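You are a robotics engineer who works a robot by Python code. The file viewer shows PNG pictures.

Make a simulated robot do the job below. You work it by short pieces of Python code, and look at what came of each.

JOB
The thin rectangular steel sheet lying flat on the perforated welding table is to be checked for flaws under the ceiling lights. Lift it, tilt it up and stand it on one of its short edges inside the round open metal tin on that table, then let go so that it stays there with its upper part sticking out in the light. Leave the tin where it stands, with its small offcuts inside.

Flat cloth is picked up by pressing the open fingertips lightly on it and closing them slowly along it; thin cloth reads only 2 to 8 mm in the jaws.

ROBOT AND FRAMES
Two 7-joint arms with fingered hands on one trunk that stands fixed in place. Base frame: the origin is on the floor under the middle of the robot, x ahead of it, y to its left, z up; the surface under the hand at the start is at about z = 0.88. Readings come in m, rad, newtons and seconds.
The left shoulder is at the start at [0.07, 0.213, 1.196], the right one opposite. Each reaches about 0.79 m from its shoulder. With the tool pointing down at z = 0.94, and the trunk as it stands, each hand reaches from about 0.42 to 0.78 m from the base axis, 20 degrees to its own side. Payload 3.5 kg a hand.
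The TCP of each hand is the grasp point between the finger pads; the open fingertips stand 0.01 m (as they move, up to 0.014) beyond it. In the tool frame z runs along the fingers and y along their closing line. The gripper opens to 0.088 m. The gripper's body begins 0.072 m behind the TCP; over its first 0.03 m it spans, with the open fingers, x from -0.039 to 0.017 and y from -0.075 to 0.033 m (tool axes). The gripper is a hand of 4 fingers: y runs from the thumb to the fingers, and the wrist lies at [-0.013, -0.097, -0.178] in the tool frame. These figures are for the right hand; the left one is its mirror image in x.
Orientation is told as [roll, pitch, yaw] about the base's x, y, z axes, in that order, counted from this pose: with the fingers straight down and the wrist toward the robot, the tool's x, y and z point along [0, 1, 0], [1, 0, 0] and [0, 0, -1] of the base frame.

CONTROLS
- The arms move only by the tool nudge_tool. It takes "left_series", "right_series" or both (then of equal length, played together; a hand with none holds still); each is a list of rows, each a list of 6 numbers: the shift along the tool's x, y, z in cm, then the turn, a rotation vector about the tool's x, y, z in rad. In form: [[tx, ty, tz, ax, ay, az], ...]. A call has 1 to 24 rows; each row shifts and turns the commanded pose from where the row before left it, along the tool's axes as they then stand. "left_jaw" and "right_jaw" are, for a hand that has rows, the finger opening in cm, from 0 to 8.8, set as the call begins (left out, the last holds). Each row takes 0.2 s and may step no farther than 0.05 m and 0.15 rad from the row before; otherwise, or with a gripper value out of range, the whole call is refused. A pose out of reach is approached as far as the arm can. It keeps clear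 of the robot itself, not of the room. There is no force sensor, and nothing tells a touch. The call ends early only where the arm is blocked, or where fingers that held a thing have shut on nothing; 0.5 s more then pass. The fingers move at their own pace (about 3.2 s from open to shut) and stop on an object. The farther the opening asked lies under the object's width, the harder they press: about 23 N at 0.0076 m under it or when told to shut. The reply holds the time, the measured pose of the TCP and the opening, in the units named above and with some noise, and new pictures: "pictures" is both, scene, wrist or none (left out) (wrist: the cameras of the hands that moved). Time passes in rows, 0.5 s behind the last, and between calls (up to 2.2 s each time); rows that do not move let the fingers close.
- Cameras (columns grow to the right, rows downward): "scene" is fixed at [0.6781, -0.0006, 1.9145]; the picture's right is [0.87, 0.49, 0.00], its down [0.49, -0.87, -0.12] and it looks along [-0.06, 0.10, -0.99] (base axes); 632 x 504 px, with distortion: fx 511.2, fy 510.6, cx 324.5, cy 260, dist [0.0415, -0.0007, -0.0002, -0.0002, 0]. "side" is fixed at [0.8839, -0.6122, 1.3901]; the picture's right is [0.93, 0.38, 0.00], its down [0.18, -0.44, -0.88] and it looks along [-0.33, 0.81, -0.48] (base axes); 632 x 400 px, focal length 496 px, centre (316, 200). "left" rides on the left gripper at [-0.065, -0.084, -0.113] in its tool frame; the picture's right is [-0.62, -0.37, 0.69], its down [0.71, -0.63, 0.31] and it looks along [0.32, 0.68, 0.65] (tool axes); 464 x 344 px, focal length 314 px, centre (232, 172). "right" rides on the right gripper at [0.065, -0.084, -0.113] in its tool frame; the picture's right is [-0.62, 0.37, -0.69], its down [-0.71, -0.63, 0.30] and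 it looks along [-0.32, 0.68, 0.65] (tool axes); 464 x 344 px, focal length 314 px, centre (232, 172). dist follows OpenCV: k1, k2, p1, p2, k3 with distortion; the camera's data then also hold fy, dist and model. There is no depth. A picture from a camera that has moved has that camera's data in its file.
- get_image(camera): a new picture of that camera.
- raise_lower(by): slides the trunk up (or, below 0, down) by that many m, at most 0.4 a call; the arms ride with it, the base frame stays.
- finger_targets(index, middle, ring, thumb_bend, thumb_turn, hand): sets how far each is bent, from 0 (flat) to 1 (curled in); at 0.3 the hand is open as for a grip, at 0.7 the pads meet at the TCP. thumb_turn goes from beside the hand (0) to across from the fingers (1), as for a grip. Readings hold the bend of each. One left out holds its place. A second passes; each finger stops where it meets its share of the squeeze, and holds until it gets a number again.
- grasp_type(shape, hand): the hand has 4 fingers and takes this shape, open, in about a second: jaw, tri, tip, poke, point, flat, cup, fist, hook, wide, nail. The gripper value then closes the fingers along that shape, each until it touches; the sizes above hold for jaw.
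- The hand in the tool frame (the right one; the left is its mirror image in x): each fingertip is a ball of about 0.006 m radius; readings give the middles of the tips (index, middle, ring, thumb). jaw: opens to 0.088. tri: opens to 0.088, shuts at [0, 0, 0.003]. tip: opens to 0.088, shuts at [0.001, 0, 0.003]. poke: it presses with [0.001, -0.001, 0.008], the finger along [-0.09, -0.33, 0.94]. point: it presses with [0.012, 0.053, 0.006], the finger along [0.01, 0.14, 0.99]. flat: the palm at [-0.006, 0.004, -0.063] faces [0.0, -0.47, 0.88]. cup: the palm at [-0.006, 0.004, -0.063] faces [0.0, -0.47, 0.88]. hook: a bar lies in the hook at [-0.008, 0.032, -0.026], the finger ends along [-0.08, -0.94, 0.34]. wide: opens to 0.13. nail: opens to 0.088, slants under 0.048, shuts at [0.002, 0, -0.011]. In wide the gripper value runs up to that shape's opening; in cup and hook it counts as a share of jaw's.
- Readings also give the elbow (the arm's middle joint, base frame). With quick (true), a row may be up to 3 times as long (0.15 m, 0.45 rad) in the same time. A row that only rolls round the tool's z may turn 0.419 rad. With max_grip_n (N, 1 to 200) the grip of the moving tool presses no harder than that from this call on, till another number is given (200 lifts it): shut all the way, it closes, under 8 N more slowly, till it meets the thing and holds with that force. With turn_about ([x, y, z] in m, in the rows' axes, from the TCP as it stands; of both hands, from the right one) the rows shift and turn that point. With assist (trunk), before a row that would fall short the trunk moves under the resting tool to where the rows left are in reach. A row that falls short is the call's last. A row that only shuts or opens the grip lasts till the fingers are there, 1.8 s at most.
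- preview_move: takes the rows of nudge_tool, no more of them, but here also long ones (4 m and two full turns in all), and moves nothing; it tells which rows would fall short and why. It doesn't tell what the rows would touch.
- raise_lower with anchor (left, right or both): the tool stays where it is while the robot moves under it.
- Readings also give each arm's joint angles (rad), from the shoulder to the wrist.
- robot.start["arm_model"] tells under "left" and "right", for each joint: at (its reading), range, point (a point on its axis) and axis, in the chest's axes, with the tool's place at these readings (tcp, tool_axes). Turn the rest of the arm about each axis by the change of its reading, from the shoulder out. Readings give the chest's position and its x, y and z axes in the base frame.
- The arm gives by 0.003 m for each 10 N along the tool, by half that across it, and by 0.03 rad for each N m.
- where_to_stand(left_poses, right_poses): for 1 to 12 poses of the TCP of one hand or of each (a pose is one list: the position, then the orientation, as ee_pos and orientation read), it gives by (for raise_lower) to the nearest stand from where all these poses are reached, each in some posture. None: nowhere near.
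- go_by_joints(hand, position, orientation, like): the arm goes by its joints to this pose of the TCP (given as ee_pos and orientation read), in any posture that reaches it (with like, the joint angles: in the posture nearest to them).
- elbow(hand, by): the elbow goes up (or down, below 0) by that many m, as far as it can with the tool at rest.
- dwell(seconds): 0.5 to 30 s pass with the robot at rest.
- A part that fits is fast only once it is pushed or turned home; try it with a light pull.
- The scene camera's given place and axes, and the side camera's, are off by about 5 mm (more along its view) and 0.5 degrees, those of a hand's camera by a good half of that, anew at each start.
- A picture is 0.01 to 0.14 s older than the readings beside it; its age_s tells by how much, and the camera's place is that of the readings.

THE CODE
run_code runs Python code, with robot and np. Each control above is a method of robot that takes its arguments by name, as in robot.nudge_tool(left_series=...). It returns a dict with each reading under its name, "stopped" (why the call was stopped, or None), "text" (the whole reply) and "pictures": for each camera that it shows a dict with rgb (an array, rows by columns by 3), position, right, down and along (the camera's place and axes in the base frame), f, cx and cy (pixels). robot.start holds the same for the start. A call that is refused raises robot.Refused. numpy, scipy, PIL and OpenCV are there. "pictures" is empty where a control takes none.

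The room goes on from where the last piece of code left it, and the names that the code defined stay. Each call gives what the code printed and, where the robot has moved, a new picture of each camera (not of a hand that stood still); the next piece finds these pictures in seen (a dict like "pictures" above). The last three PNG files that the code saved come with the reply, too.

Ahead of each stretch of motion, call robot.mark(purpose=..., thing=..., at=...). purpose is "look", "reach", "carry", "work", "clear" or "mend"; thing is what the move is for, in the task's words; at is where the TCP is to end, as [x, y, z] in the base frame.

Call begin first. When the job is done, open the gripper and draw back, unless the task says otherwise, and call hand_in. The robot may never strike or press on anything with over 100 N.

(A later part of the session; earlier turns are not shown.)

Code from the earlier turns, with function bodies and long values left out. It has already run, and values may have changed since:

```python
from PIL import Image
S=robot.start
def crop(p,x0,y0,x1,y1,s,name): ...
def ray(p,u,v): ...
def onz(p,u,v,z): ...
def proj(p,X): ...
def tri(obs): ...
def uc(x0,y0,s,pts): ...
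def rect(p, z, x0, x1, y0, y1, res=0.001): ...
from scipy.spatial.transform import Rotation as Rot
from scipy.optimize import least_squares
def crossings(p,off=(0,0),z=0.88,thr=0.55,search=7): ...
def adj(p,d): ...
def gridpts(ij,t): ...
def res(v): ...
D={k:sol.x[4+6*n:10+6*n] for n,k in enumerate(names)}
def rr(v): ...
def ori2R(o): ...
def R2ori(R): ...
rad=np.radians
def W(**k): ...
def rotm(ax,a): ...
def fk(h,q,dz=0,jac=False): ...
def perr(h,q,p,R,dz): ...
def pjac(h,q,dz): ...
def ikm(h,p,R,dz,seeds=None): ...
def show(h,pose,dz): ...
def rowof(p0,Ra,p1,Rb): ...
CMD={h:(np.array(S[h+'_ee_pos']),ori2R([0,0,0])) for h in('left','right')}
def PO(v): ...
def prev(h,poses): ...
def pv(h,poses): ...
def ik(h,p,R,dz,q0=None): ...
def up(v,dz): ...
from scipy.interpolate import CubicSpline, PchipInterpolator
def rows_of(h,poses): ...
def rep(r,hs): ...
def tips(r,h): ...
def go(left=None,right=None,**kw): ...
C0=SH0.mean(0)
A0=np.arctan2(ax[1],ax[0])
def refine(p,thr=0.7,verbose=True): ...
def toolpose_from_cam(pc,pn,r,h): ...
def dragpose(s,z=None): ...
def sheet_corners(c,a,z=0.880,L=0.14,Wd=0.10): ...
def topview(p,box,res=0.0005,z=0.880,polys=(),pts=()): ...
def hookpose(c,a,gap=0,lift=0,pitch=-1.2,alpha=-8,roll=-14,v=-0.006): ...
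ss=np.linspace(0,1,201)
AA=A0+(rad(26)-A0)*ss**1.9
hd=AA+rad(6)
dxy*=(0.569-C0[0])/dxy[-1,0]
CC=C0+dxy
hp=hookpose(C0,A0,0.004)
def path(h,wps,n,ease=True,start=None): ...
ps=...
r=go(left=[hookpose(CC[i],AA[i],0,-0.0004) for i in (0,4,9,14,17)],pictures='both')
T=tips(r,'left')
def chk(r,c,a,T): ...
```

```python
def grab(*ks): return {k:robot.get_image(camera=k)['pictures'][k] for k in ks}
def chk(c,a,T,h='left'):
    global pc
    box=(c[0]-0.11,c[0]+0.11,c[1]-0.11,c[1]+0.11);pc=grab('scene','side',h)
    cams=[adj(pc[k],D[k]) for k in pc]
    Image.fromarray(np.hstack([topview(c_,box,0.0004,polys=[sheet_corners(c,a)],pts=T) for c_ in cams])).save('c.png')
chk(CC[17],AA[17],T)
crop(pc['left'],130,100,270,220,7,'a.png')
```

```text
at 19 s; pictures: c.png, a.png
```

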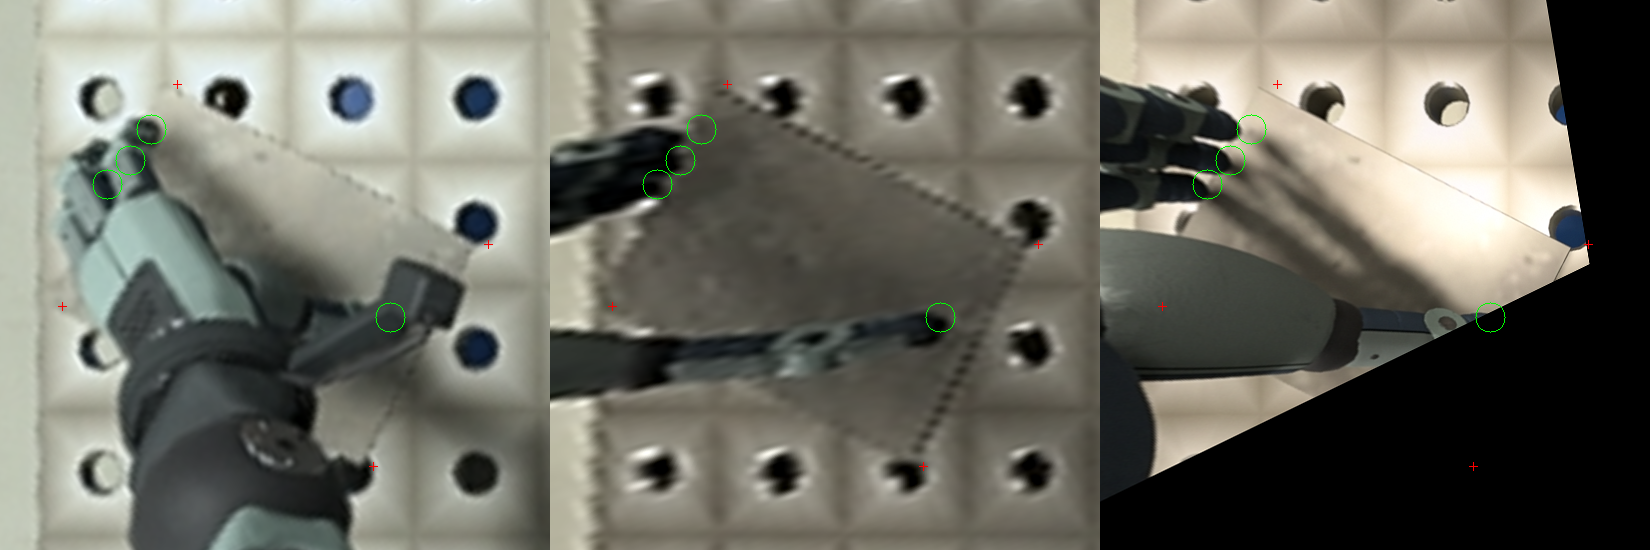

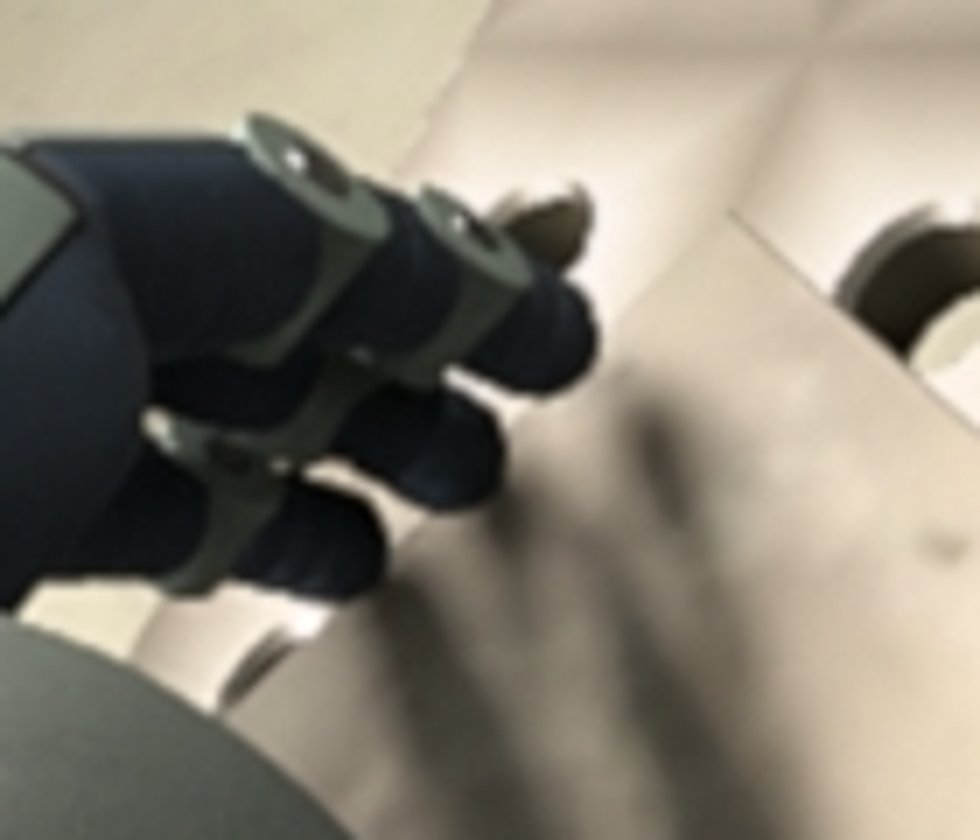

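```python
r=go(left=[hookpose(CC[i],AA[i],0,-0.0004) for i in (20,26,33,41,49,57,65,73,81,89,96,100)]);T=tips(r,'left');print(T)
chk(CC[100],AA[100],T)
```

```text
t 21.9 stopped None chest [0.0027, 0.0, 1.1055]
left pos [0.6758, 0.2539, 0.8849] cmd [0.6777 0.2553 0.8823] ori [-14.2  -1.6  44.2] cmd [-14.   -1.2  44.1] gap 0.1104
  bend [0.23, 0.23, 0.21, 0.0, 1.0] tips [[-0.005, 0.0608, -0.0049], [0.0096, 0.0614, -0.0038], [0.0231, 0.0621, -0.0075], [-0.0005, -0.0607, -0.0054]] q [1.925, 0.408, 0.86, 1.236, 0.942, 0.204, 0.129] elbow [0.3396, 0.3094, 1.1832]
[[0.7218 0.2935 0.8926]
 [0.7127 0.304  0.8879]
 [0.7034 0.3145 0.8882]
 [0.6316 0.2121 0.8886]]
at 22 s; pictures: scene, left, side, c.png
```

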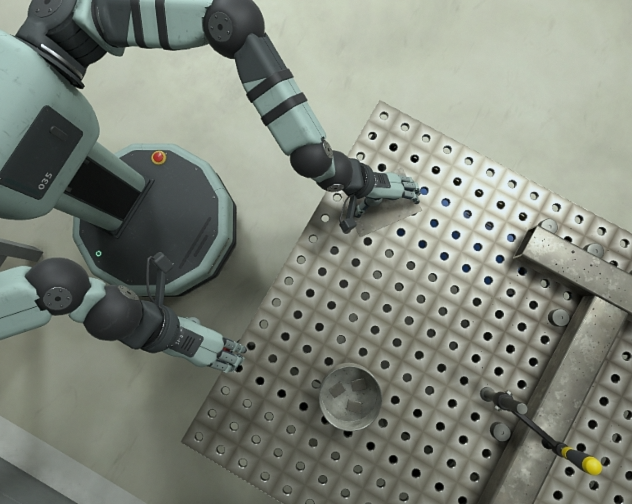

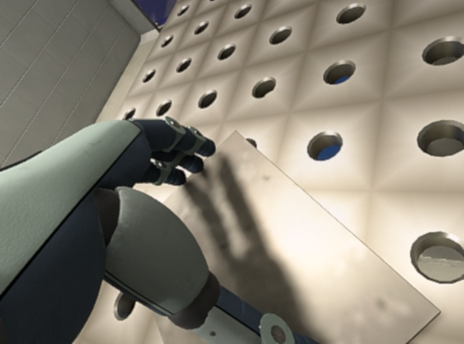

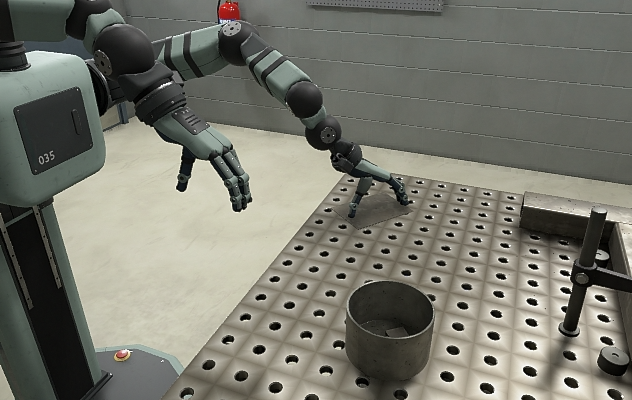

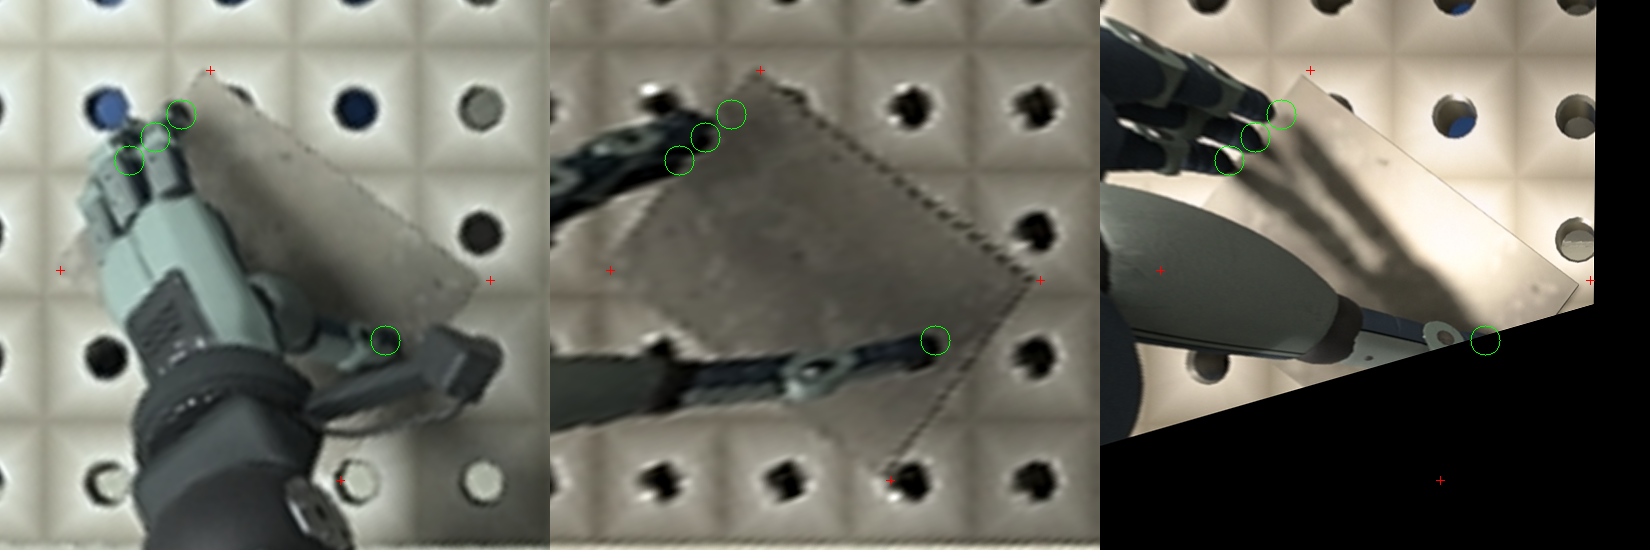

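```python
s2=np.linspace(0,1,101);A2=AA[100]+(rad(26)-AA[100])*s2;hd=A2+rad(11)
d2=-np.cumsum(np.c_[np.cos(hd),np.sin(hd)],0);d2-=d2[0];d2*=(0.602-CC[100][0])/d2[-1,0];C2=CC[100]+d2;print(C2[-1])
r=go(left=[hookpose(C2[i],A2[i],0,-0.0004) for i in (4,13,23,34,45,56,67,78,88,96,100)]);T=tips(r,'left');print(T)
chk(C2[100],A2[100],T)
```

```text
[0.602  0.1889]
t 24.8 stopped None chest [0.0027, 0.0001, 1.1063]
left pos [0.6189, 0.1782, 0.8848] cmd [0.6197 0.1791 0.8823] ori [-13.9  -1.5  17.1] cmd [-14.   -1.2  17. ] gap 0.1112
  bend [0.23, 0.23, 0.21, 0.0, 1.0] tips [[-0.005, 0.0608, -0.0049], [0.0096, 0.0614, -0.0038], [0.0228, 0.0608, -0.0064], [-0.0005, -0.0607, -0.0054]] q [2.033, 0.538, 0.84, 1.637, 0.719, 0.264, -0.129] elbow [0.317, 0.3455, 1.2093]
[[0.6779 0.1925 0.8923]
 [0.6745 0.206  0.8878]
 [0.67   0.2187 0.8871]
 [0.5605 0.1611 0.8886]]
at 25 s; pictures: scene, left, side, c.png
```

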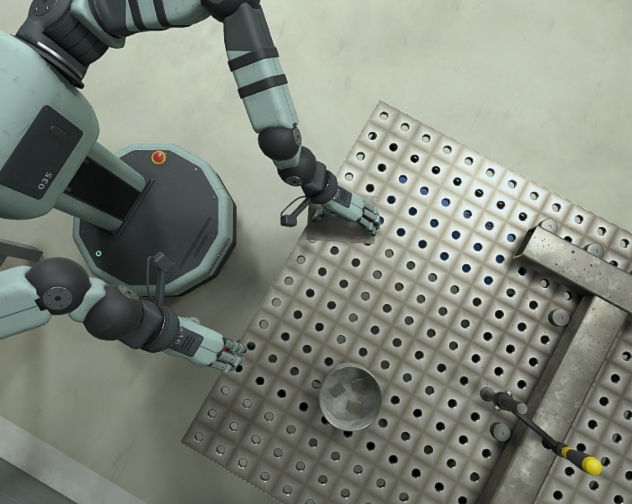

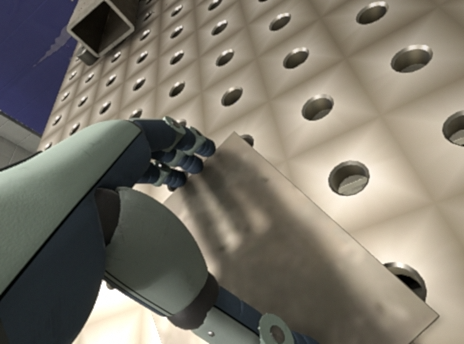

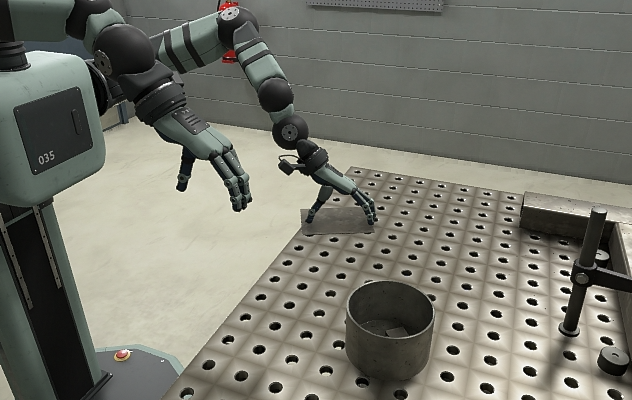

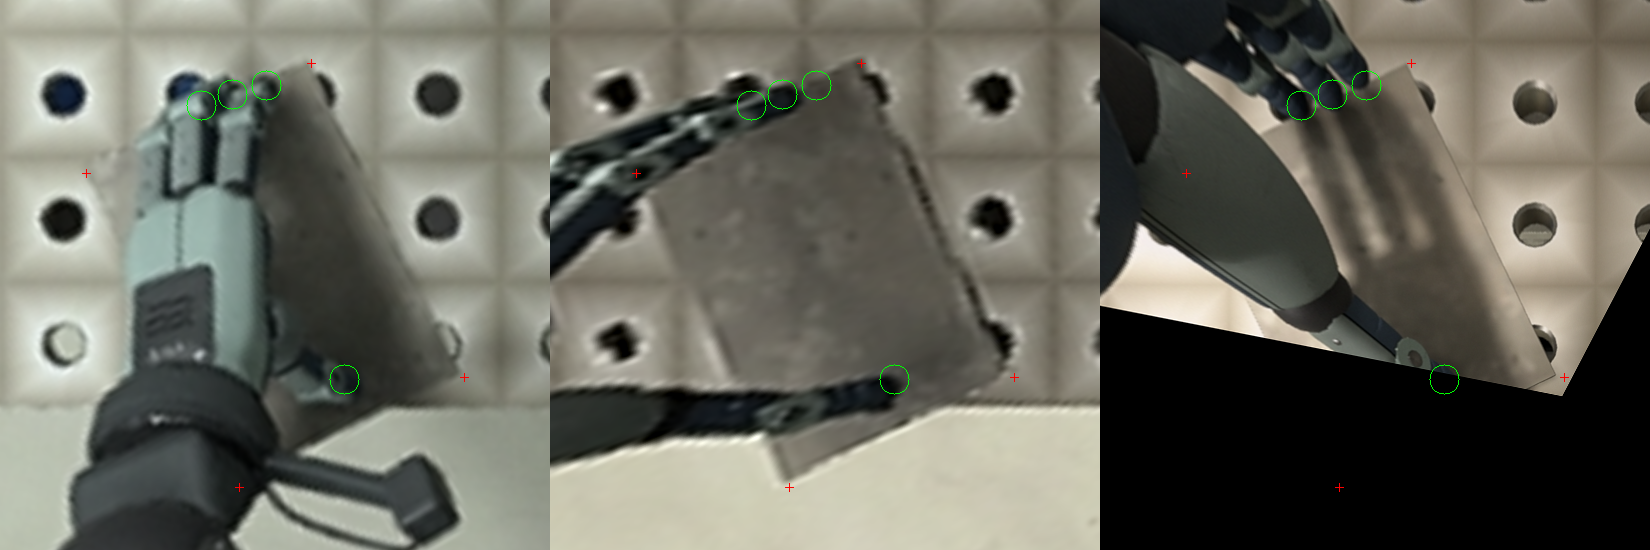

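```python
dirv=-np.array([np.cos(rad(28)),np.sin(rad(28))])
ps=[hookpose(C2[100]+dirv*d,A2[100],0,l,pitch=pt) for d,pt,l in((0.003,-0.9,-0.0004),(0.008,-0.2,-0.0002),(0.014,0.6,0),(0.021,1.2,0),(0.028,1.5,0),(0.034,1.5,0),(0.038,1.5,0))]
r=go(left=ps);T=tips(r,'left');print(T)
C3=C2[100]+dirv*0.038;print(C3)
chk(C3,A2[100],T)
```

```text
t 26.5 stopped None chest [0.0028, -0.0001, 1.1058]
left pos [0.5843, 0.1594, 0.8872] cmd [0.5861 0.1612 0.8855] ori [-14.2   1.3  17.1] cmd [-14.    1.5  17. ] gap 0.1111
  bend [0.23, 0.22, 0.21, 0.0, 1.0] tips [[-0.005, 0.0608, -0.0049], [0.0096, 0.0614, -0.0038], [0.0232, 0.0624, -0.006], [0.0004, -0.0621, -0.0061]] q [2.061, 0.55, 0.881, 1.759, 0.805, 0.278, -0.033] elbow [0.3113, 0.3502, 1.2138]
[[0.6436 0.1739 0.8918]
 [0.64   0.1873 0.8872]
 [0.6369 0.2007 0.886 ]
 [0.5245 0.1429 0.8944]]
[0.5684 0.1711]
at 26 s; pictures: scene, left, side, c.png
```

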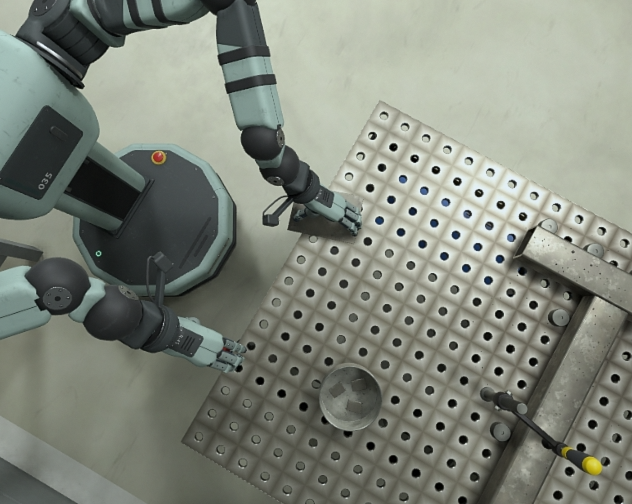

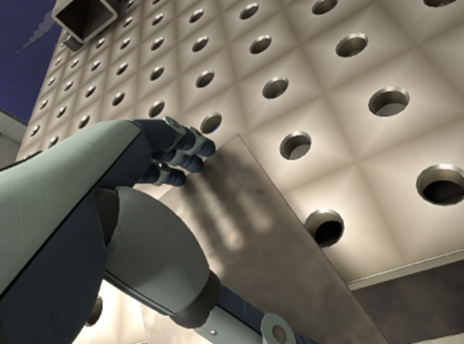

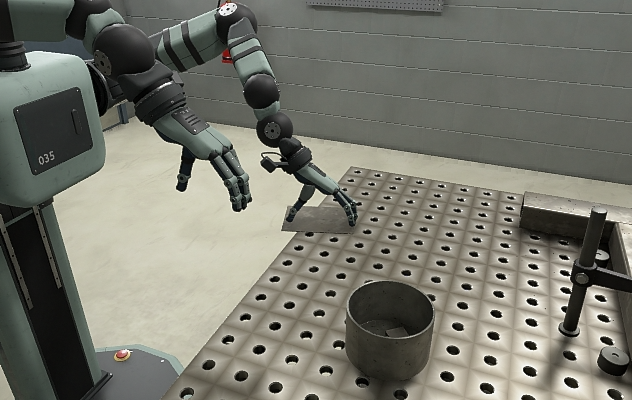

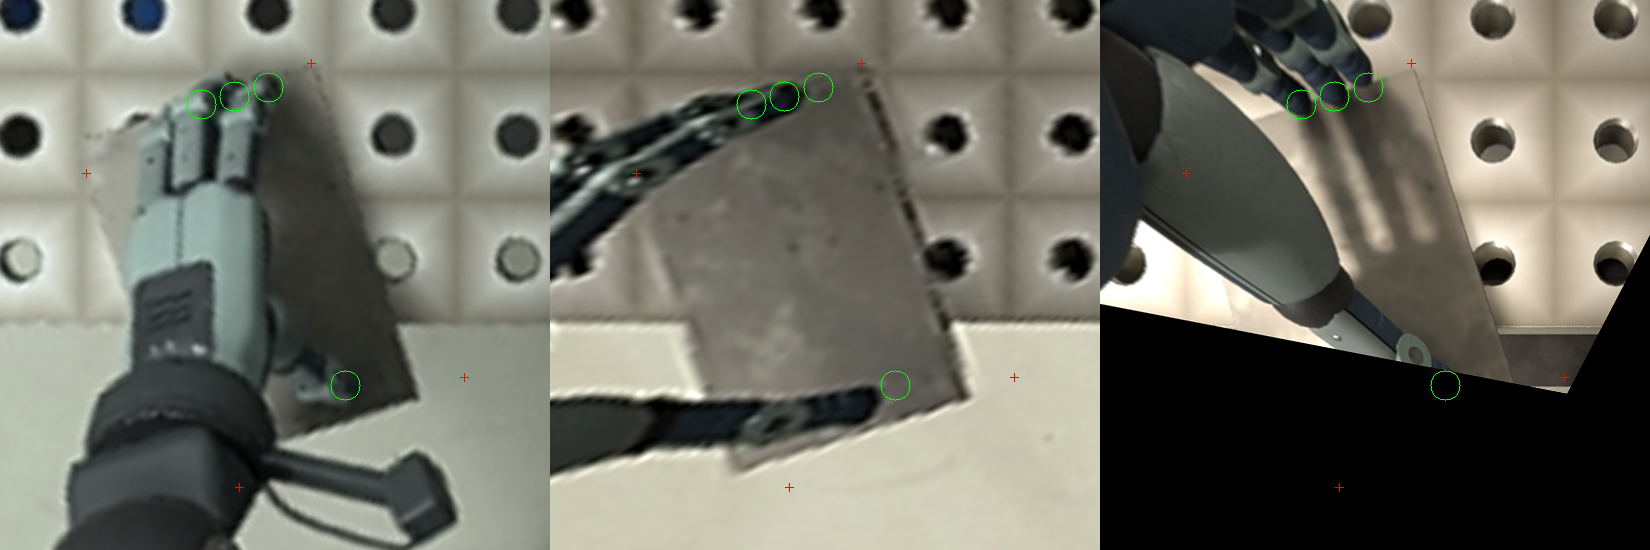

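```python
CS=np.array([0.5706,0.181,0.880]);AS=rad(17.4)
def sheetR(yaw,pitch): return ori2R([0,rad(pitch),rad(yaw)])   # z: long axis away from hand, x: width, y: normal
def plan(hy,hp,depth=0.023):
    Rs=sheetR(np.degrees(AS),-90);Rh=ori2R(rad([0,hp,hy]));pg=CS-(0.07-depth)*Rs[:,2]
    rel=Rs.T@sheetR(hy,-90)
    def H(p,yaw,pitch): return (np.array(p,float),sheetR(yaw,pitch)@rel)
    back=sheetR(hy,-90)[:,2]
    return pg,Rh,back,H
def pv2(L,Rr):
    a={}
    for h,ps in(('left',L),('right',Rr)): a[h+'_series']=rows_of(h,[PO(v) if len(v)==6 else v for v in ps])
    return robot.preview_move(**a)['text'].split('\n')[0].replace('; with assist the robot looks for a place from which the rows are in reach','').replace(' hand would fall short','').replace(' (1 is at the shoulder)','')
LP=[0.53,0.40,1.08,0,0,10]
for hy in(18,24,30):
  for hp in(-80,-86,-90):
    pg,Rh,back,H=plan(hy,hp)
    for via in ([0.53,0.04,1.0,0,-55,30],[0.55,0.05,1.03,0,-70,35],[0.56,0.0,1.03,0,-65,20]):
        ch=[via,(pg-0.055*back,Rh),(pg,Rh),H([0.55,0.175,0.97],17,-55),H([0.62,0.10,1.06],17,-30),H([0.745,-0.12,1.09],15,-20),H([0.745,-0.12,0.995],15,-20),H([0.71,-0.13,1.08],15,-20)]
        print(hy,hp,via,pv2([LP]*len(ch),ch)[:130])
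```

```text
18 -80 [0.53, 0.04, 1.0, 0, -55, 30] right: row 6, 7, 8 (row 6: joint 3, 7 at its end; short by 0.234 m and 0.157 rad; another posture of the arm reaches the last pose
18 -80 [0.55, 0.05, 1.03, 0, -70, 35] right: row 6, 7, 8 (row 6: joint 3, 7 at its end; short by 0.235 m and 0.157 rad; another posture of the arm reaches the last pose
18 -80 [0.56, 0.0, 1.03, 0, -65, 20] right: row 2, 3 (row 2: joint 2, 6 at its end; short by 0.032 m and 0.035 rad; another posture of the arm reaches the last pose)
18 -86 [0.53, 0.04, 1.0, 0, -55, 30] right: row 3, 6, 7, 8 (row 3: the arm would meet the robot's body; short by 0.054 m and 0.0 rad; another posture of the arm reache
18 -86 [0.55, 0.05, 1.03, 0, -70, 35] right: row 3, 6, 7, 8 (row 3: the arm would meet the robot's body; short by 0.052 m and 0.0 rad; another posture of the arm reache
18 -86 [0.56, 0.0, 1.03, 0, -65, 20] right: row 2, 3, 4 (row 2: joint 2, 6 at its end; short by 0.077 m and 0.122 rad; another posture of the arm reaches the last pose
18 -90 [0.53, 0.04, 1.0, 0, -55, 30] right: row 2, 3, 4, 6, 7, 8 (row 2: the arm would meet the robot's body; short by 0.008 m and 0.035 rad; another posture of the ar
18 -90 [0.55, 0.05, 1.03, 0, -70, 35] right: row 2, 3, 4, 6, 7, 8 (row 2: the arm would meet the robot's body; short by 0.009 m and 0.017 rad; another posture of the ar
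18 -90 [0.56, 0.0, 1.03, 0, -65, 20] right: row 2, 3, 4 (row 2: the arm would meet the robot's body; short by 0.095 m and 0.175 rad; another posture of the arm reaches
24 -80 [0.53, 0.04, 1.0, 0, -55, 30] right: row 5 (row 5: joint 3 at its end; short by 0.007 m and 0.017 rad; another posture of the arm reaches the last pose)
24 -80 [0.55, 0.05, 1.03, 0, -70, 35] right: row 5 (row 5: joint 3 at its end; short by 0.009 m and 0.035 rad; another posture of the arm reaches the last pose)
24 -80 [0.56, 0.0, 1.03, 0, -65, 20] right: row 2, 3, 4 (row 2: joint 2, 6 at its end; short by 0.021 m and 0.035 rad; another posture of the arm reaches the last pose
24 -86 [0.53, 0.04, 1.0, 0, -55, 30] right: row 5 (row 5: joint 3 at its end; short by 0.009 m and 0.035 rad; another posture of the arm reaches the last pose)
24 -86 [0.55, 0.05, 1.03, 0, -70, 35] right: row 5 (row 5: joint 3 at its end; short by 0.008 m and 0.035 rad; another posture of the arm reaches the last pose)
24 -86 [0.56, 0.0, 1.03, 0, -65, 20] right: row 2, 3, 4 (row 2: joint 2, 6 at its end; short by 0.063 m and 0.105 rad; another posture of the arm reaches the last pose
24 -90 [0.53, 0.04, 1.0, 0, -55, 30] right: row 3, 5 (row 3: the arm would meet the robot's body; short by 0.028 m and 0.0 rad; another posture of the arm reaches the 
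24 -90 [0.55, 0.05, 1.03, 0, -70, 35] right: row 3, 5 (row 3: the arm would meet the robot's body; short by 0.028 m and 0.0 rad; another posture of the arm reaches the 
24 -90 [0.56, 0.0, 1.03, 0, -65, 20] right: row 2, 3, 4 (row 2: joint 2, 6 at its end; short by 0.086 m and 0.175 rad; another posture of the arm reaches the last pose
30 -80 [0.53, 0.04, 1.0, 0, -55, 30] every row is in reach
30 -80 [0.55, 0.05, 1.03, 0, -70, 35] every row is in reach
30 -80 [0.56, 0.0, 1.03, 0, -65, 20] right: row 2, 3, 4, 5, 6, 7, 8 (row 2: joint 2, 6 at its end; short by 0.02 m and 0.035 rad; another posture of the arm reaches th
30 -86 [0.53, 0.04, 1.0, 0, -55, 30] every row is in reach
30 -86 [0.55, 0.05, 1.03, 0, -70, 35] every row is in reach
30 -86 [0.56, 0.0, 1.03, 0, -65, 20] right: row 2, 3, 4, 5, 6 (row 2: joint 2, 6 at its end; short by 0.055 m and 0.122 rad; another posture of the arm reaches the las
30 -90 [0.53, 0.04, 1.0, 0, -55, 30] every row is in reach
30 -90 [0.55, 0.05, 1.03, 0, -70, 35] every row is in reach
30 -90 [0.56, 0.0, 1.03, 0, -65, 20] right: row 2, 3, 4, 5, 6 (row 2: the arm would meet the robot's body; short by 0.082 m and 0.175 rad; another posture of the arm r
at 26 s; pictures: scene, side
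```

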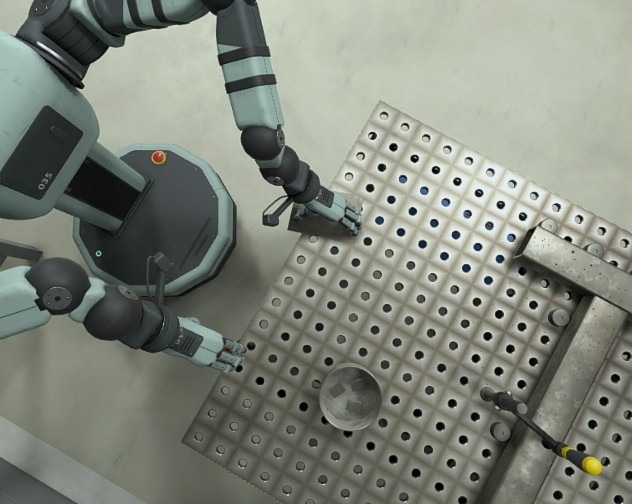

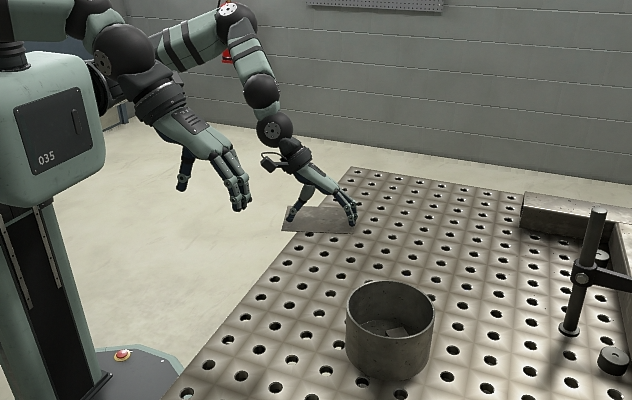

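```python
HY,HP=31,-86
pg,Rh,back,H=plan(HY,HP)
pl,Rl=CMD['left']
Lp=[(pl+[0.001,0.0005,0.006],Rl)]+path('left',[(pl+[0.002,0.012,0.05],Rl),[0.54,0.40,1.07,0,0,10]],13,start=(pl+[0.001,0.0005,0.006],Rl))
pre=pg-0.055*back
Rp=path('right',[[0.525,0.04,1.0,0,-55,30],(pre+[-0.002,-0.012,0.035],ori2R(rad([0,-80,HY]))),(pre,Rh)],19)
Lp=Lp+[Lp[-1]]*(len(Rp)-len(Lp))
Rs=sheetR(np.degrees(AS),-90)
def dsheet(X):
    l=(X-CS)@Rs; return np.linalg.norm(np.maximum(np.abs(l)-[0.05,0,0.07],0))
print([round(dsheet(p+R@[0,-0.03,0.003]),3) for p,R in Rp])
rw=np.array(rows_of('right',Rp));print(np.linalg.norm(rw[:,:3],axis=1).max(),np.linalg.norm(rw[:,3:],axis=1).max())
print(pv2(Lp+[Lp[-1]]*5,Rp+[(pg,Rh),H([0.55,0.175,0.97],17,-55),H([0.62,0.10,1.06],17,-30),H([0.745,-0.12,1.09],15,-20),H([0.745,-0.12,0.995],15,-20)]))
robot.mark(purpose='reach',thing='steel sheet',at=[float(v) for v in pg])
r=go(left=Lp,right=Rp,right_jaw=4.0)
T=tips(r,'right');print(T);chk(CS,AS,T,'right')
```

```text
[np.float64(0.301), np.float64(0.296), np.float64(0.287), np.float64(0.272), np.float64(0.256), np.float64(0.239), np.float64(0.22), np.float64(0.199), np.float64(0.177), np.float64(0.154), np.float64(0.13), np.float64(0.106), np.float64(0.082), np.float64(0.063), np.float64(0.05), np.float64(0.039), np.float64(0.036), np.float64(0.04), np.float64(0.042)]
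2.8828781316012533 0.12055243987448196
every row is in reach
t 31.5 stopped None chest [0.0036, 0.0018, 1.1066]
left pos [0.5386, 0.3998, 1.0708] cmd [0.54 0.4  1.07] ori [ 0.1 -0.1 10.3] cmd [ 0.  0. 10.] gap 0.1112
  bend [0.23, 0.23, 0.21, 0.0, 1.0] tips [[-0.005, 0.0608, -0.0049], [0.0096, 0.0614, -0.0038], [0.0231, 0.061, -0.0068], [0.0004, -0.0621, -0.0061]] q [2.649, 0.927, 0.707, 1.566, 1.127, -0.168, -0.85] elbow [0.1767, 0.4378, 1.264]
right pos [0.4791, 0.1382, 0.8794] cmd [0.4786 0.1386 0.88  ] ori [ -5.1 -85.9  36.1] cmd [  0. -86.  31.] gap 0.0396
  bend [0.52, 0.52, 0.52, 0.5, 1.0] tips [[0.0042, 0.0261, 0.0031], [-0.0088, 0.026, 0.0035], [-0.0229, 0.0257, 0.0001], [-0.0001, -0.0262, 0.0014]] q [0.658, 0.033, 1.344, 1.272, -1.36, -0.073, -2.505] elbow [0.2454, -0.1973, 0.8686]
[[0.4811 0.1445 0.9052]
 [0.4881 0.1336 0.9051]
 [0.4925 0.1197 0.9052]
 [0.4788 0.1377 0.8532]]
at 31 s; pictures: scene, right, left, side, c.png
```

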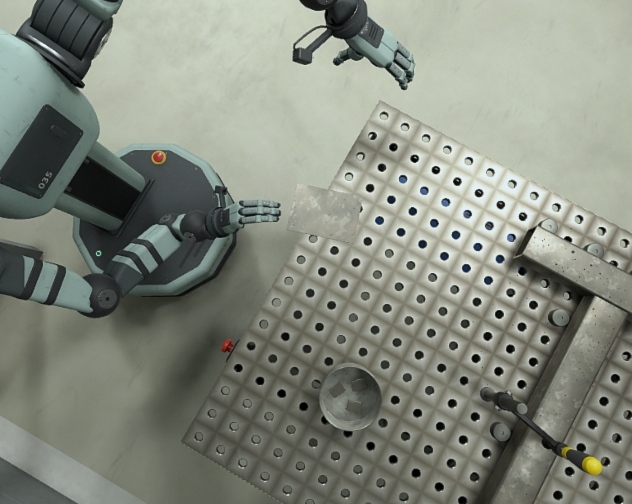

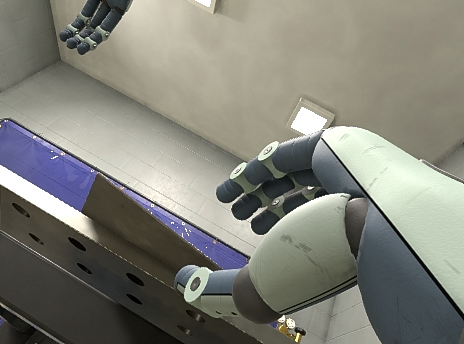

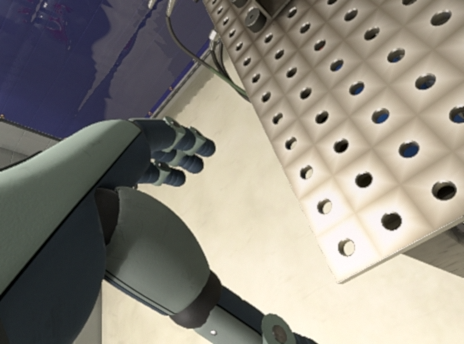

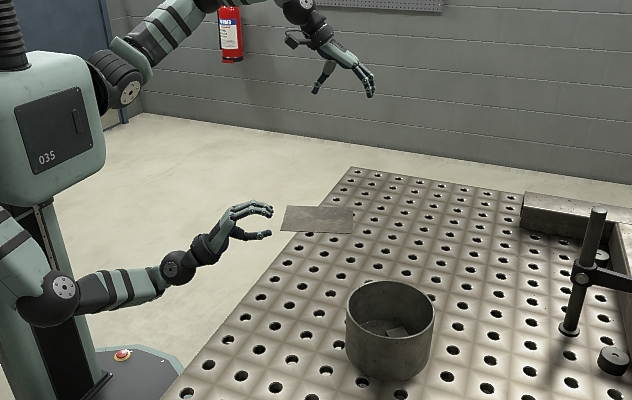

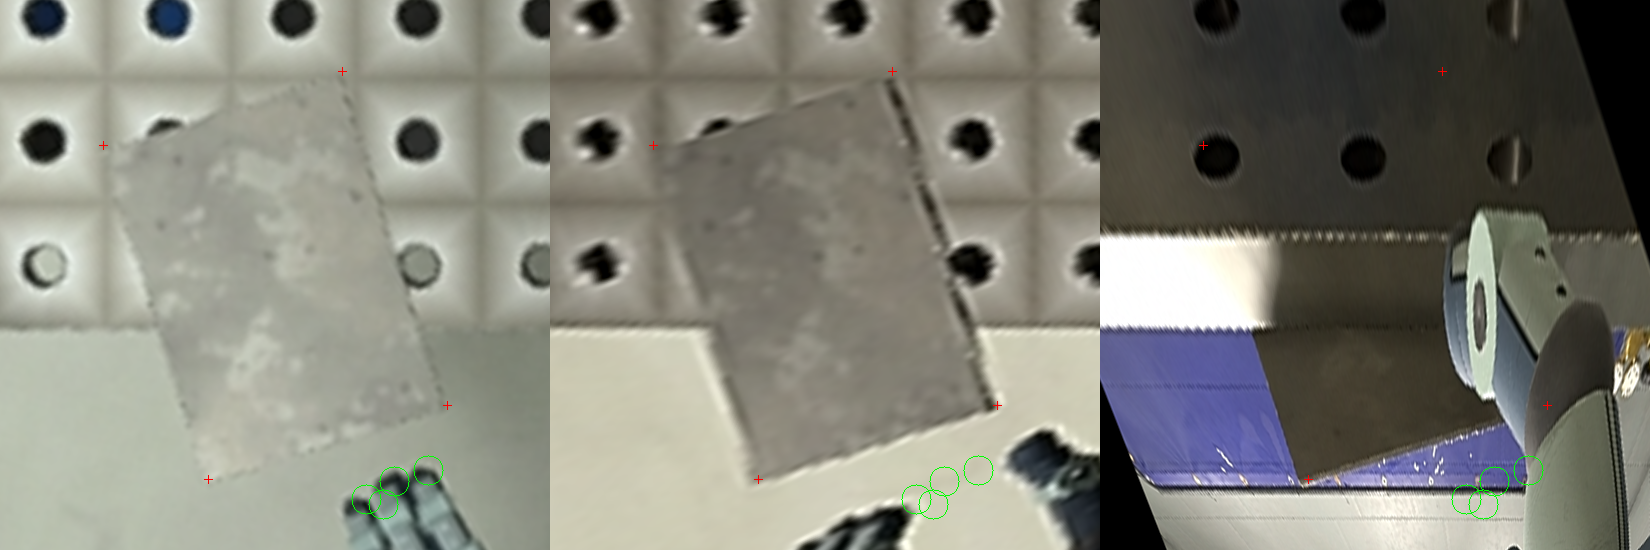

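```python
CS=np.array([0.5697,0.1817,0.8818])
pg,Rh,back,H=plan(HY,HP,0.026);print(pg)
ps=path('right',[(pg,Rh)],6)
print(pv('right',ps+[H([0.55,0.175,0.97],17,-55),H([0.62,0.10,1.06],17,-30),H([0.745,-0.12,1.09],15,-20),H([0.745,-0.12,0.995],15,-20)]))
r=go(right=ps,right_jaw=2.6)
print(tips(r,'right'))
assert r['stopped'] is None and np.linalg.norm(np.array(r['right_ee_pos'])-pg)<0.004
r=go(right=[(pg,Rh)]*2,right_jaw=0)
T=tips(r,'right');print(T);chk(CS,AS,T,'right')
crop(pc['side'],230,180,370,260,7,'a.png')
```

```text
[0.5277 0.1685 0.8818]
every row is in reach
t 33.1 stopped None chest [0.0036, 0.0021, 1.1068]
right pos [0.5273, 0.1658, 0.882] cmd [0.5277 0.1685 0.8818] ori [ -5.2 -85.9  36.2] cmd [ -0. -86.  31.] gap 0.0252
  bend [0.59, 0.59, 0.58, 0.59, 1.0] tips [[0.0059, 0.0188, 0.0036], [-0.0084, 0.019, 0.0038], [-0.0225, 0.0205, 0.0006], [0.0, -0.0189, 0.0028]] q [0.63, -0.106, 1.564, 1.005, -1.176, -0.209, -2.417] elbow [0.2428, -0.1555, 0.8712]
[[0.5284 0.1735 0.9005]
 [0.536  0.1614 0.9007]
 [0.5406 0.1477 0.9025]
 [0.5286 0.1664 0.8629]]
t 35.3 stopped None chest [0.0035, 0.0021, 1.1068]
right pos [0.5271, 0.1659, 0.8818] cmd [0.5277 0.1685 0.8818] ori [ -2.6 -85.9  33.5] cmd [  0. -86.  31.] gap 0.0004
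  bend [0.71, 0.71, 0.71, 0.72, 1.0] tips [[0.0037, 0.0042, 0.0026], [-0.0069, 0.0051, 0.0033], [-0.0239, 0.0038, -0.0005], [0.0001, -0.0051, 0.0016]] q [0.628, -0.108, 1.566, 1.004, -1.178, -0.208, -2.416] elbow [0.2401, -0.1523, 0.8702]
[[0.5277 0.1706 0.8858]
 [0.5338 0.1619 0.8867]
 [0.5392 0.1453 0.8857]
 [0.5281 0.1666 0.8766]]
at 35 s; pictures: scene, right, side, c.png, a.png
```

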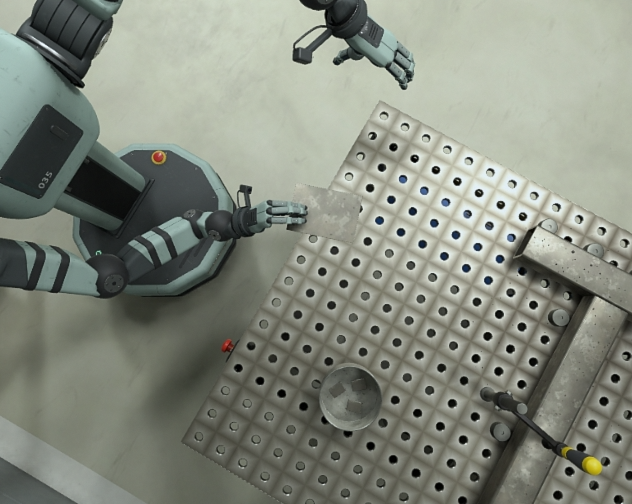

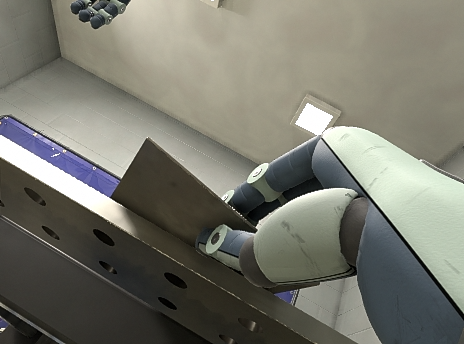

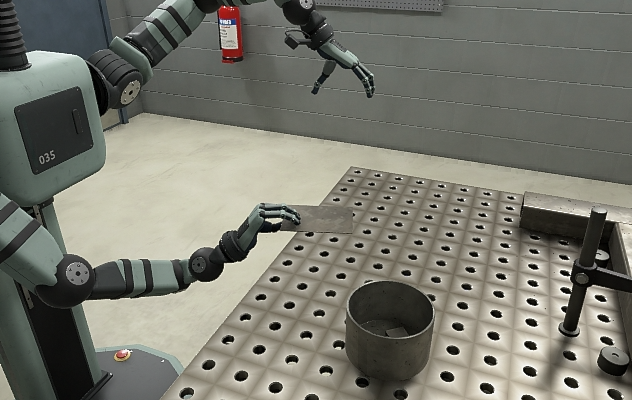

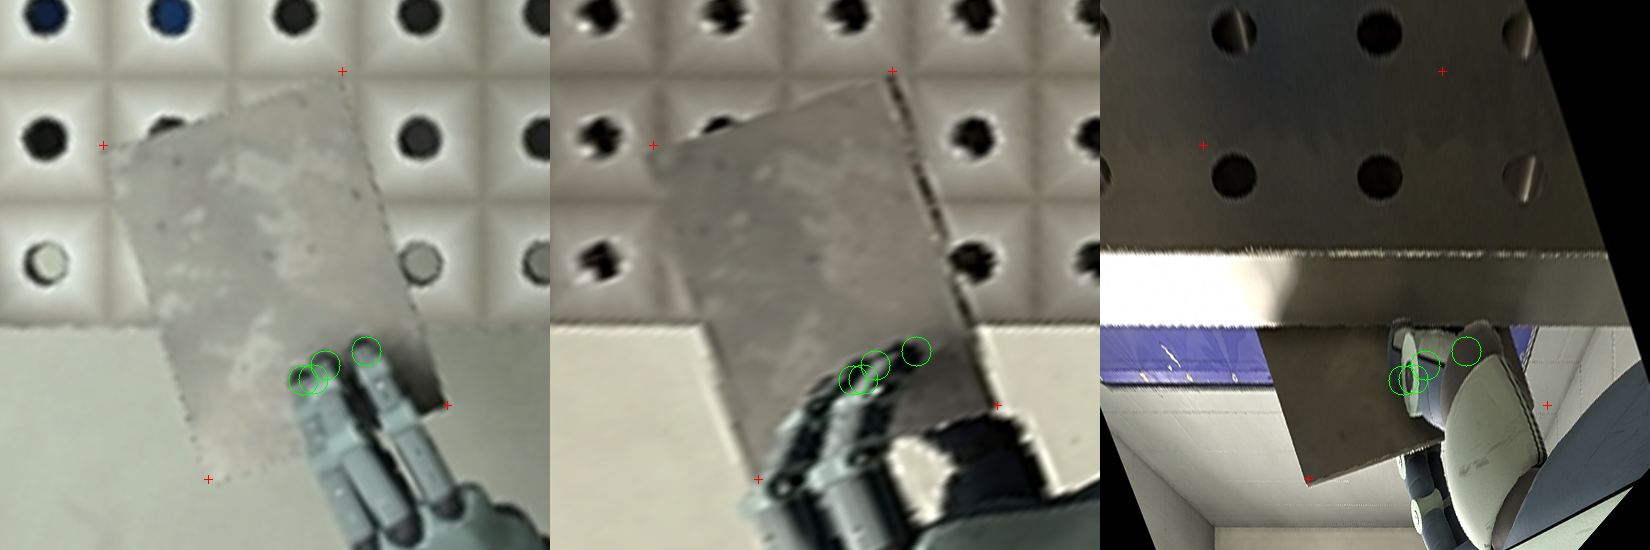

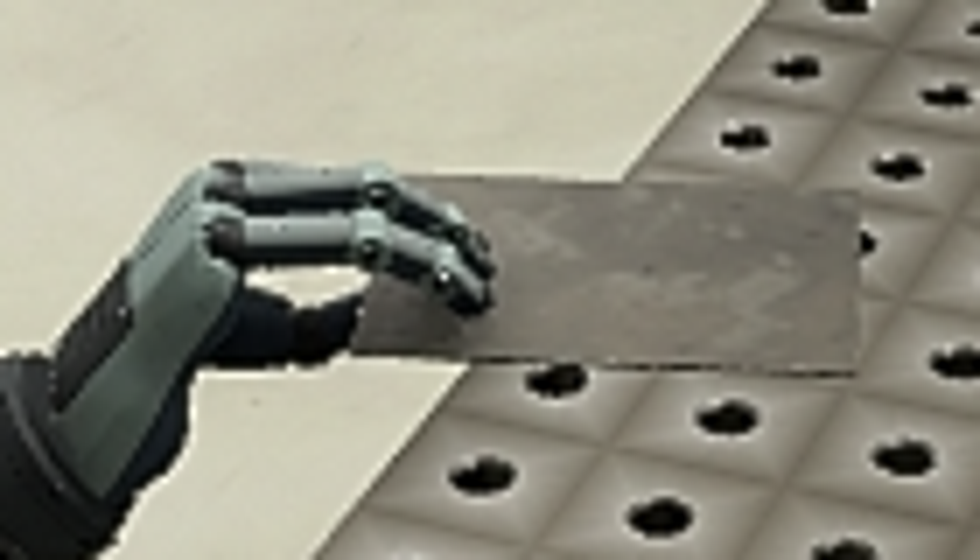

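```python
robot.mark(purpose='carry',thing='steel sheet',at=[0.75,-0.118,0.99])
ps=path('right',[H([0.532,0.169,0.915],17.4,-76),H([0.545,0.170,0.955],17.4,-61),H([0.572,0.165,0.998],17.4,-43)],12)
print(pv('right',ps+[H([0.64,0.07,1.06],17,-27),H([0.745,-0.12,1.09],15,-20),H([0.745,-0.12,0.995],15,-20)]))
r=go(right=ps)
pc=grab('scene','side','right','left')
crop(pc['side'],230,110,390,240,6,'a.png');crop(pc['scene'],250,150,390,270,7,'b.png')
```

```text
every row is in reach
t 38.1 stopped None chest [0.003, 0.0019, 1.1059]
right pos [0.5706, 0.1642, 0.9991] cmd [0.572 0.165 0.998] ori [ 13.9 -42.9  17.2] cmd [ 13.6 -43.   17.4] gap 0.0004
  bend [0.7, 0.71, 0.72, 0.73, 1.0] tips [[0.0048, 0.0053, 0.0026], [-0.0099, 0.0018, 0.0033], [-0.023, 0.0005, -0.0003], [0.0005, -0.0028, 0.0018]] q [0.908, 0.017, 2.066, 1.695, -0.255, 1.004, -2.354] elbow [0.3093, -0.1926, 0.9334]
at 38 s; pictures: scene, right, side, a.png, b.png
```

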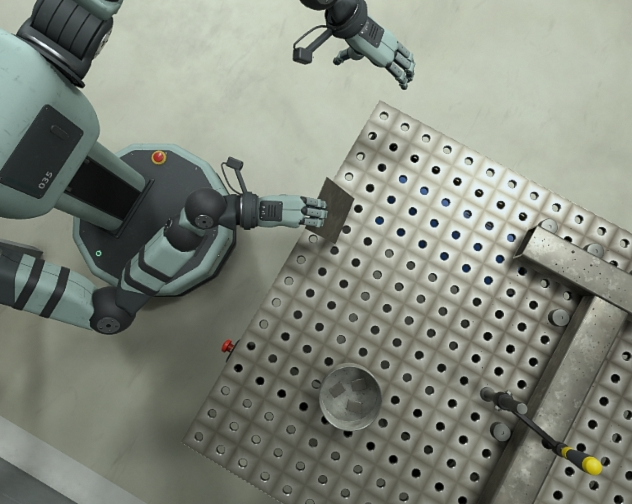

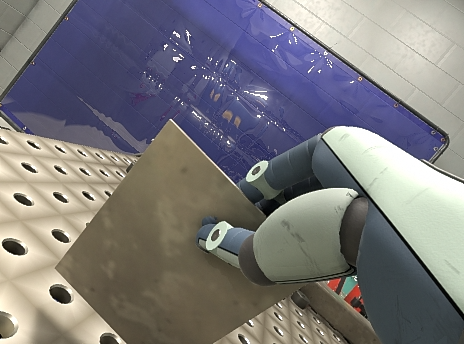

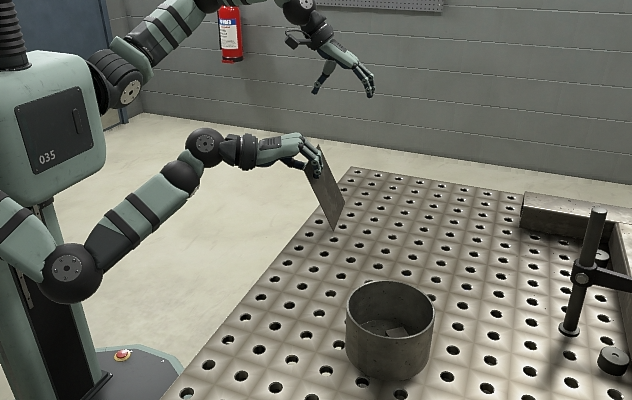

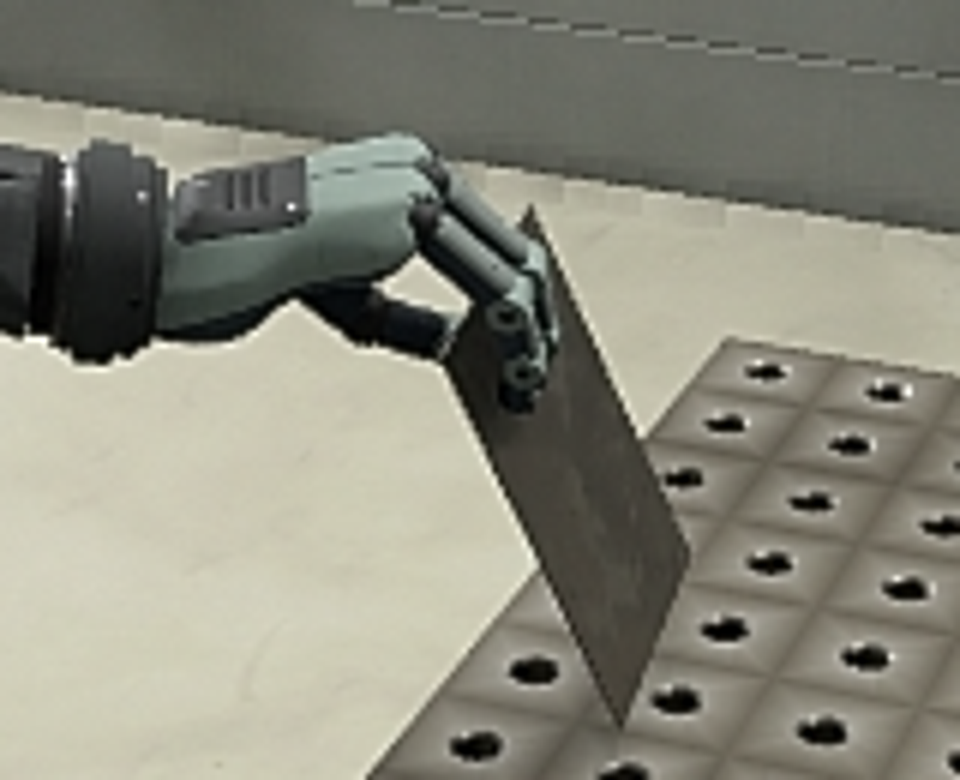

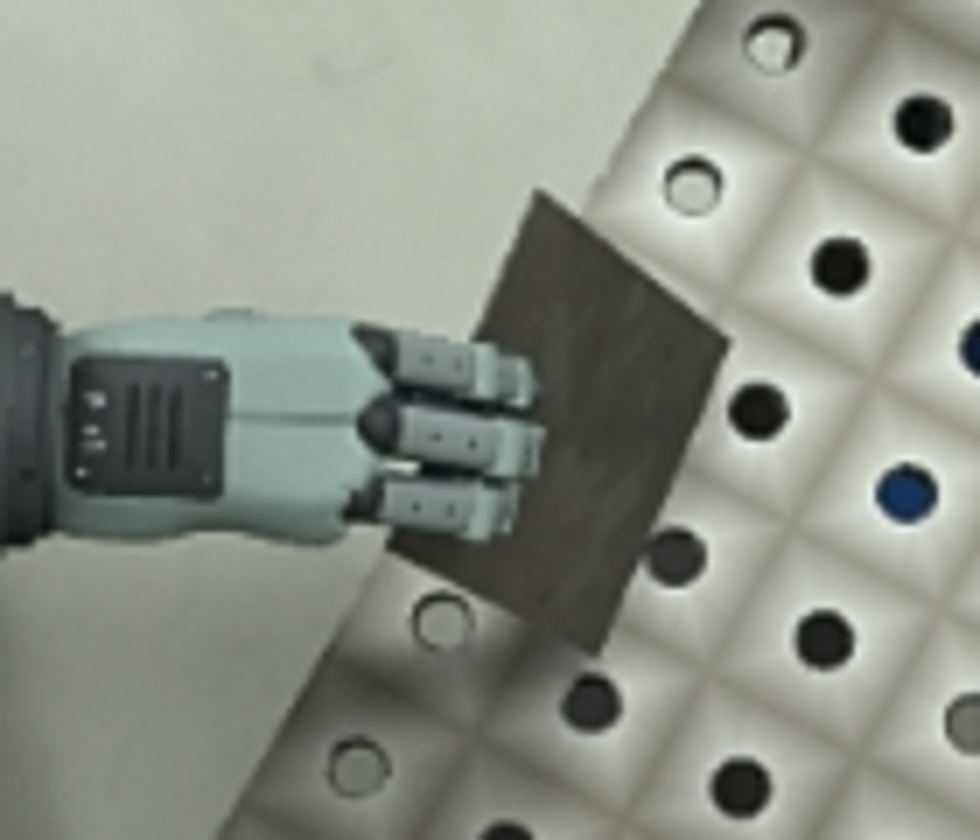

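```python
# sheet frame: z along long axis away from hand, x to the left, y normal. corners: TL,TR,BR,BL
LC=np.array([[0.05,0,-0.07],[-0.05,0,-0.07],[-0.05,0,0.07],[0.05,0,0.07]])
def handcam(p,h,r):
    # mount correction, learnt at the start, carried with the tool
    M=ori2R(r[h+'_orientation'])@ori2R(S[h+'_orientation']).T
    return adj(p,np.r_[M@D[h][:3],M@D[h][3:]])
def fitsheet(obs,c0,Rs0,edges=()):
    def f(v):
        X=v[:3]+LC@(Rot.from_rotvec(v[3:]).as_matrix()@Rs0).T
        out=[(proj(p,X[i])[0]-uv) for p,i,uv in obs]
        for p,i,j,uv in edges:
            a,b=proj(p,X[[i,j]]);d=(b-a)/np.linalg.norm(b-a);e=np.array(uv)-a;out.append([d[0]*e[1]-d[1]*e[0]])
        return np.concatenate(out)
    s=least_squares(f,np.r_[c0,0,0,0]);print('res',s.fun.round(1))
    return s.x[:3],Rot.from_rotvec(s.x[3:]).as_matrix()@Rs0
def inhand(c,Rs,r):
    pt=np.array(r['right_ee_pos']);Rt=ori2R(r['right_orientation'])
    print('sheet',c,np.degrees(R2ori(Rs)));print(c+LC@Rs.T)
    print('tcp in sheet',(pt-c)@Rs,'rel rot (deg, tool axes)',np.degrees(Rot.from_matrix(Rt.T@Rs).as_rotvec()))
qs,qd=adj(pc['scene'],D['scene']),adj(pc['side'],D['side'])
obs=[(qs,i,uv) for i,uv in enumerate(uc(250,150,7,[(537,187),(385,549),(597,657),(731,342)]))]+[(qd,i,uv) for i,uv in enumerate(uc(230,110,6,[(531,203),(441,361),(622,730),(692,555)]))]
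c,Rs=fitsheet(obs,[0.59,0.16,0.96],sheetR(0,-25));inhand(c,Rs,r)
print(proj(handcam(pc['right'],'right',r),c+LC@Rs.T))
crop(pc['right'],40,100,320,344,4,'a.png')
```

```text
res [ 0.2 -0.   0.   0.1 -0.1  0.2 -0.  -0.3 -0.2  0.1 -0.1 -0.2  0.1  0.1  0.1 -0. ]
sheet [0.5876 0.1749 0.9584] [  6.4934 -22.6384   3.9742]
[[0.5558 0.2145 1.0278]
 [0.5671 0.1157 1.0173]
 [0.6194 0.1352 0.889 ]
 [0.6082 0.234  0.8994]]
tcp in sheet [-0.0044 -0.0007 -0.0452] rel rot (deg, tool axes) [ 17.9306 -14.4632  14.5899]
[[168.842  120.343 ]
 [322.1571 278.0966]
 [156.9517 382.1914]
 [ 50.8588 271.0132]]
at 38 s; pictures: a.png
```

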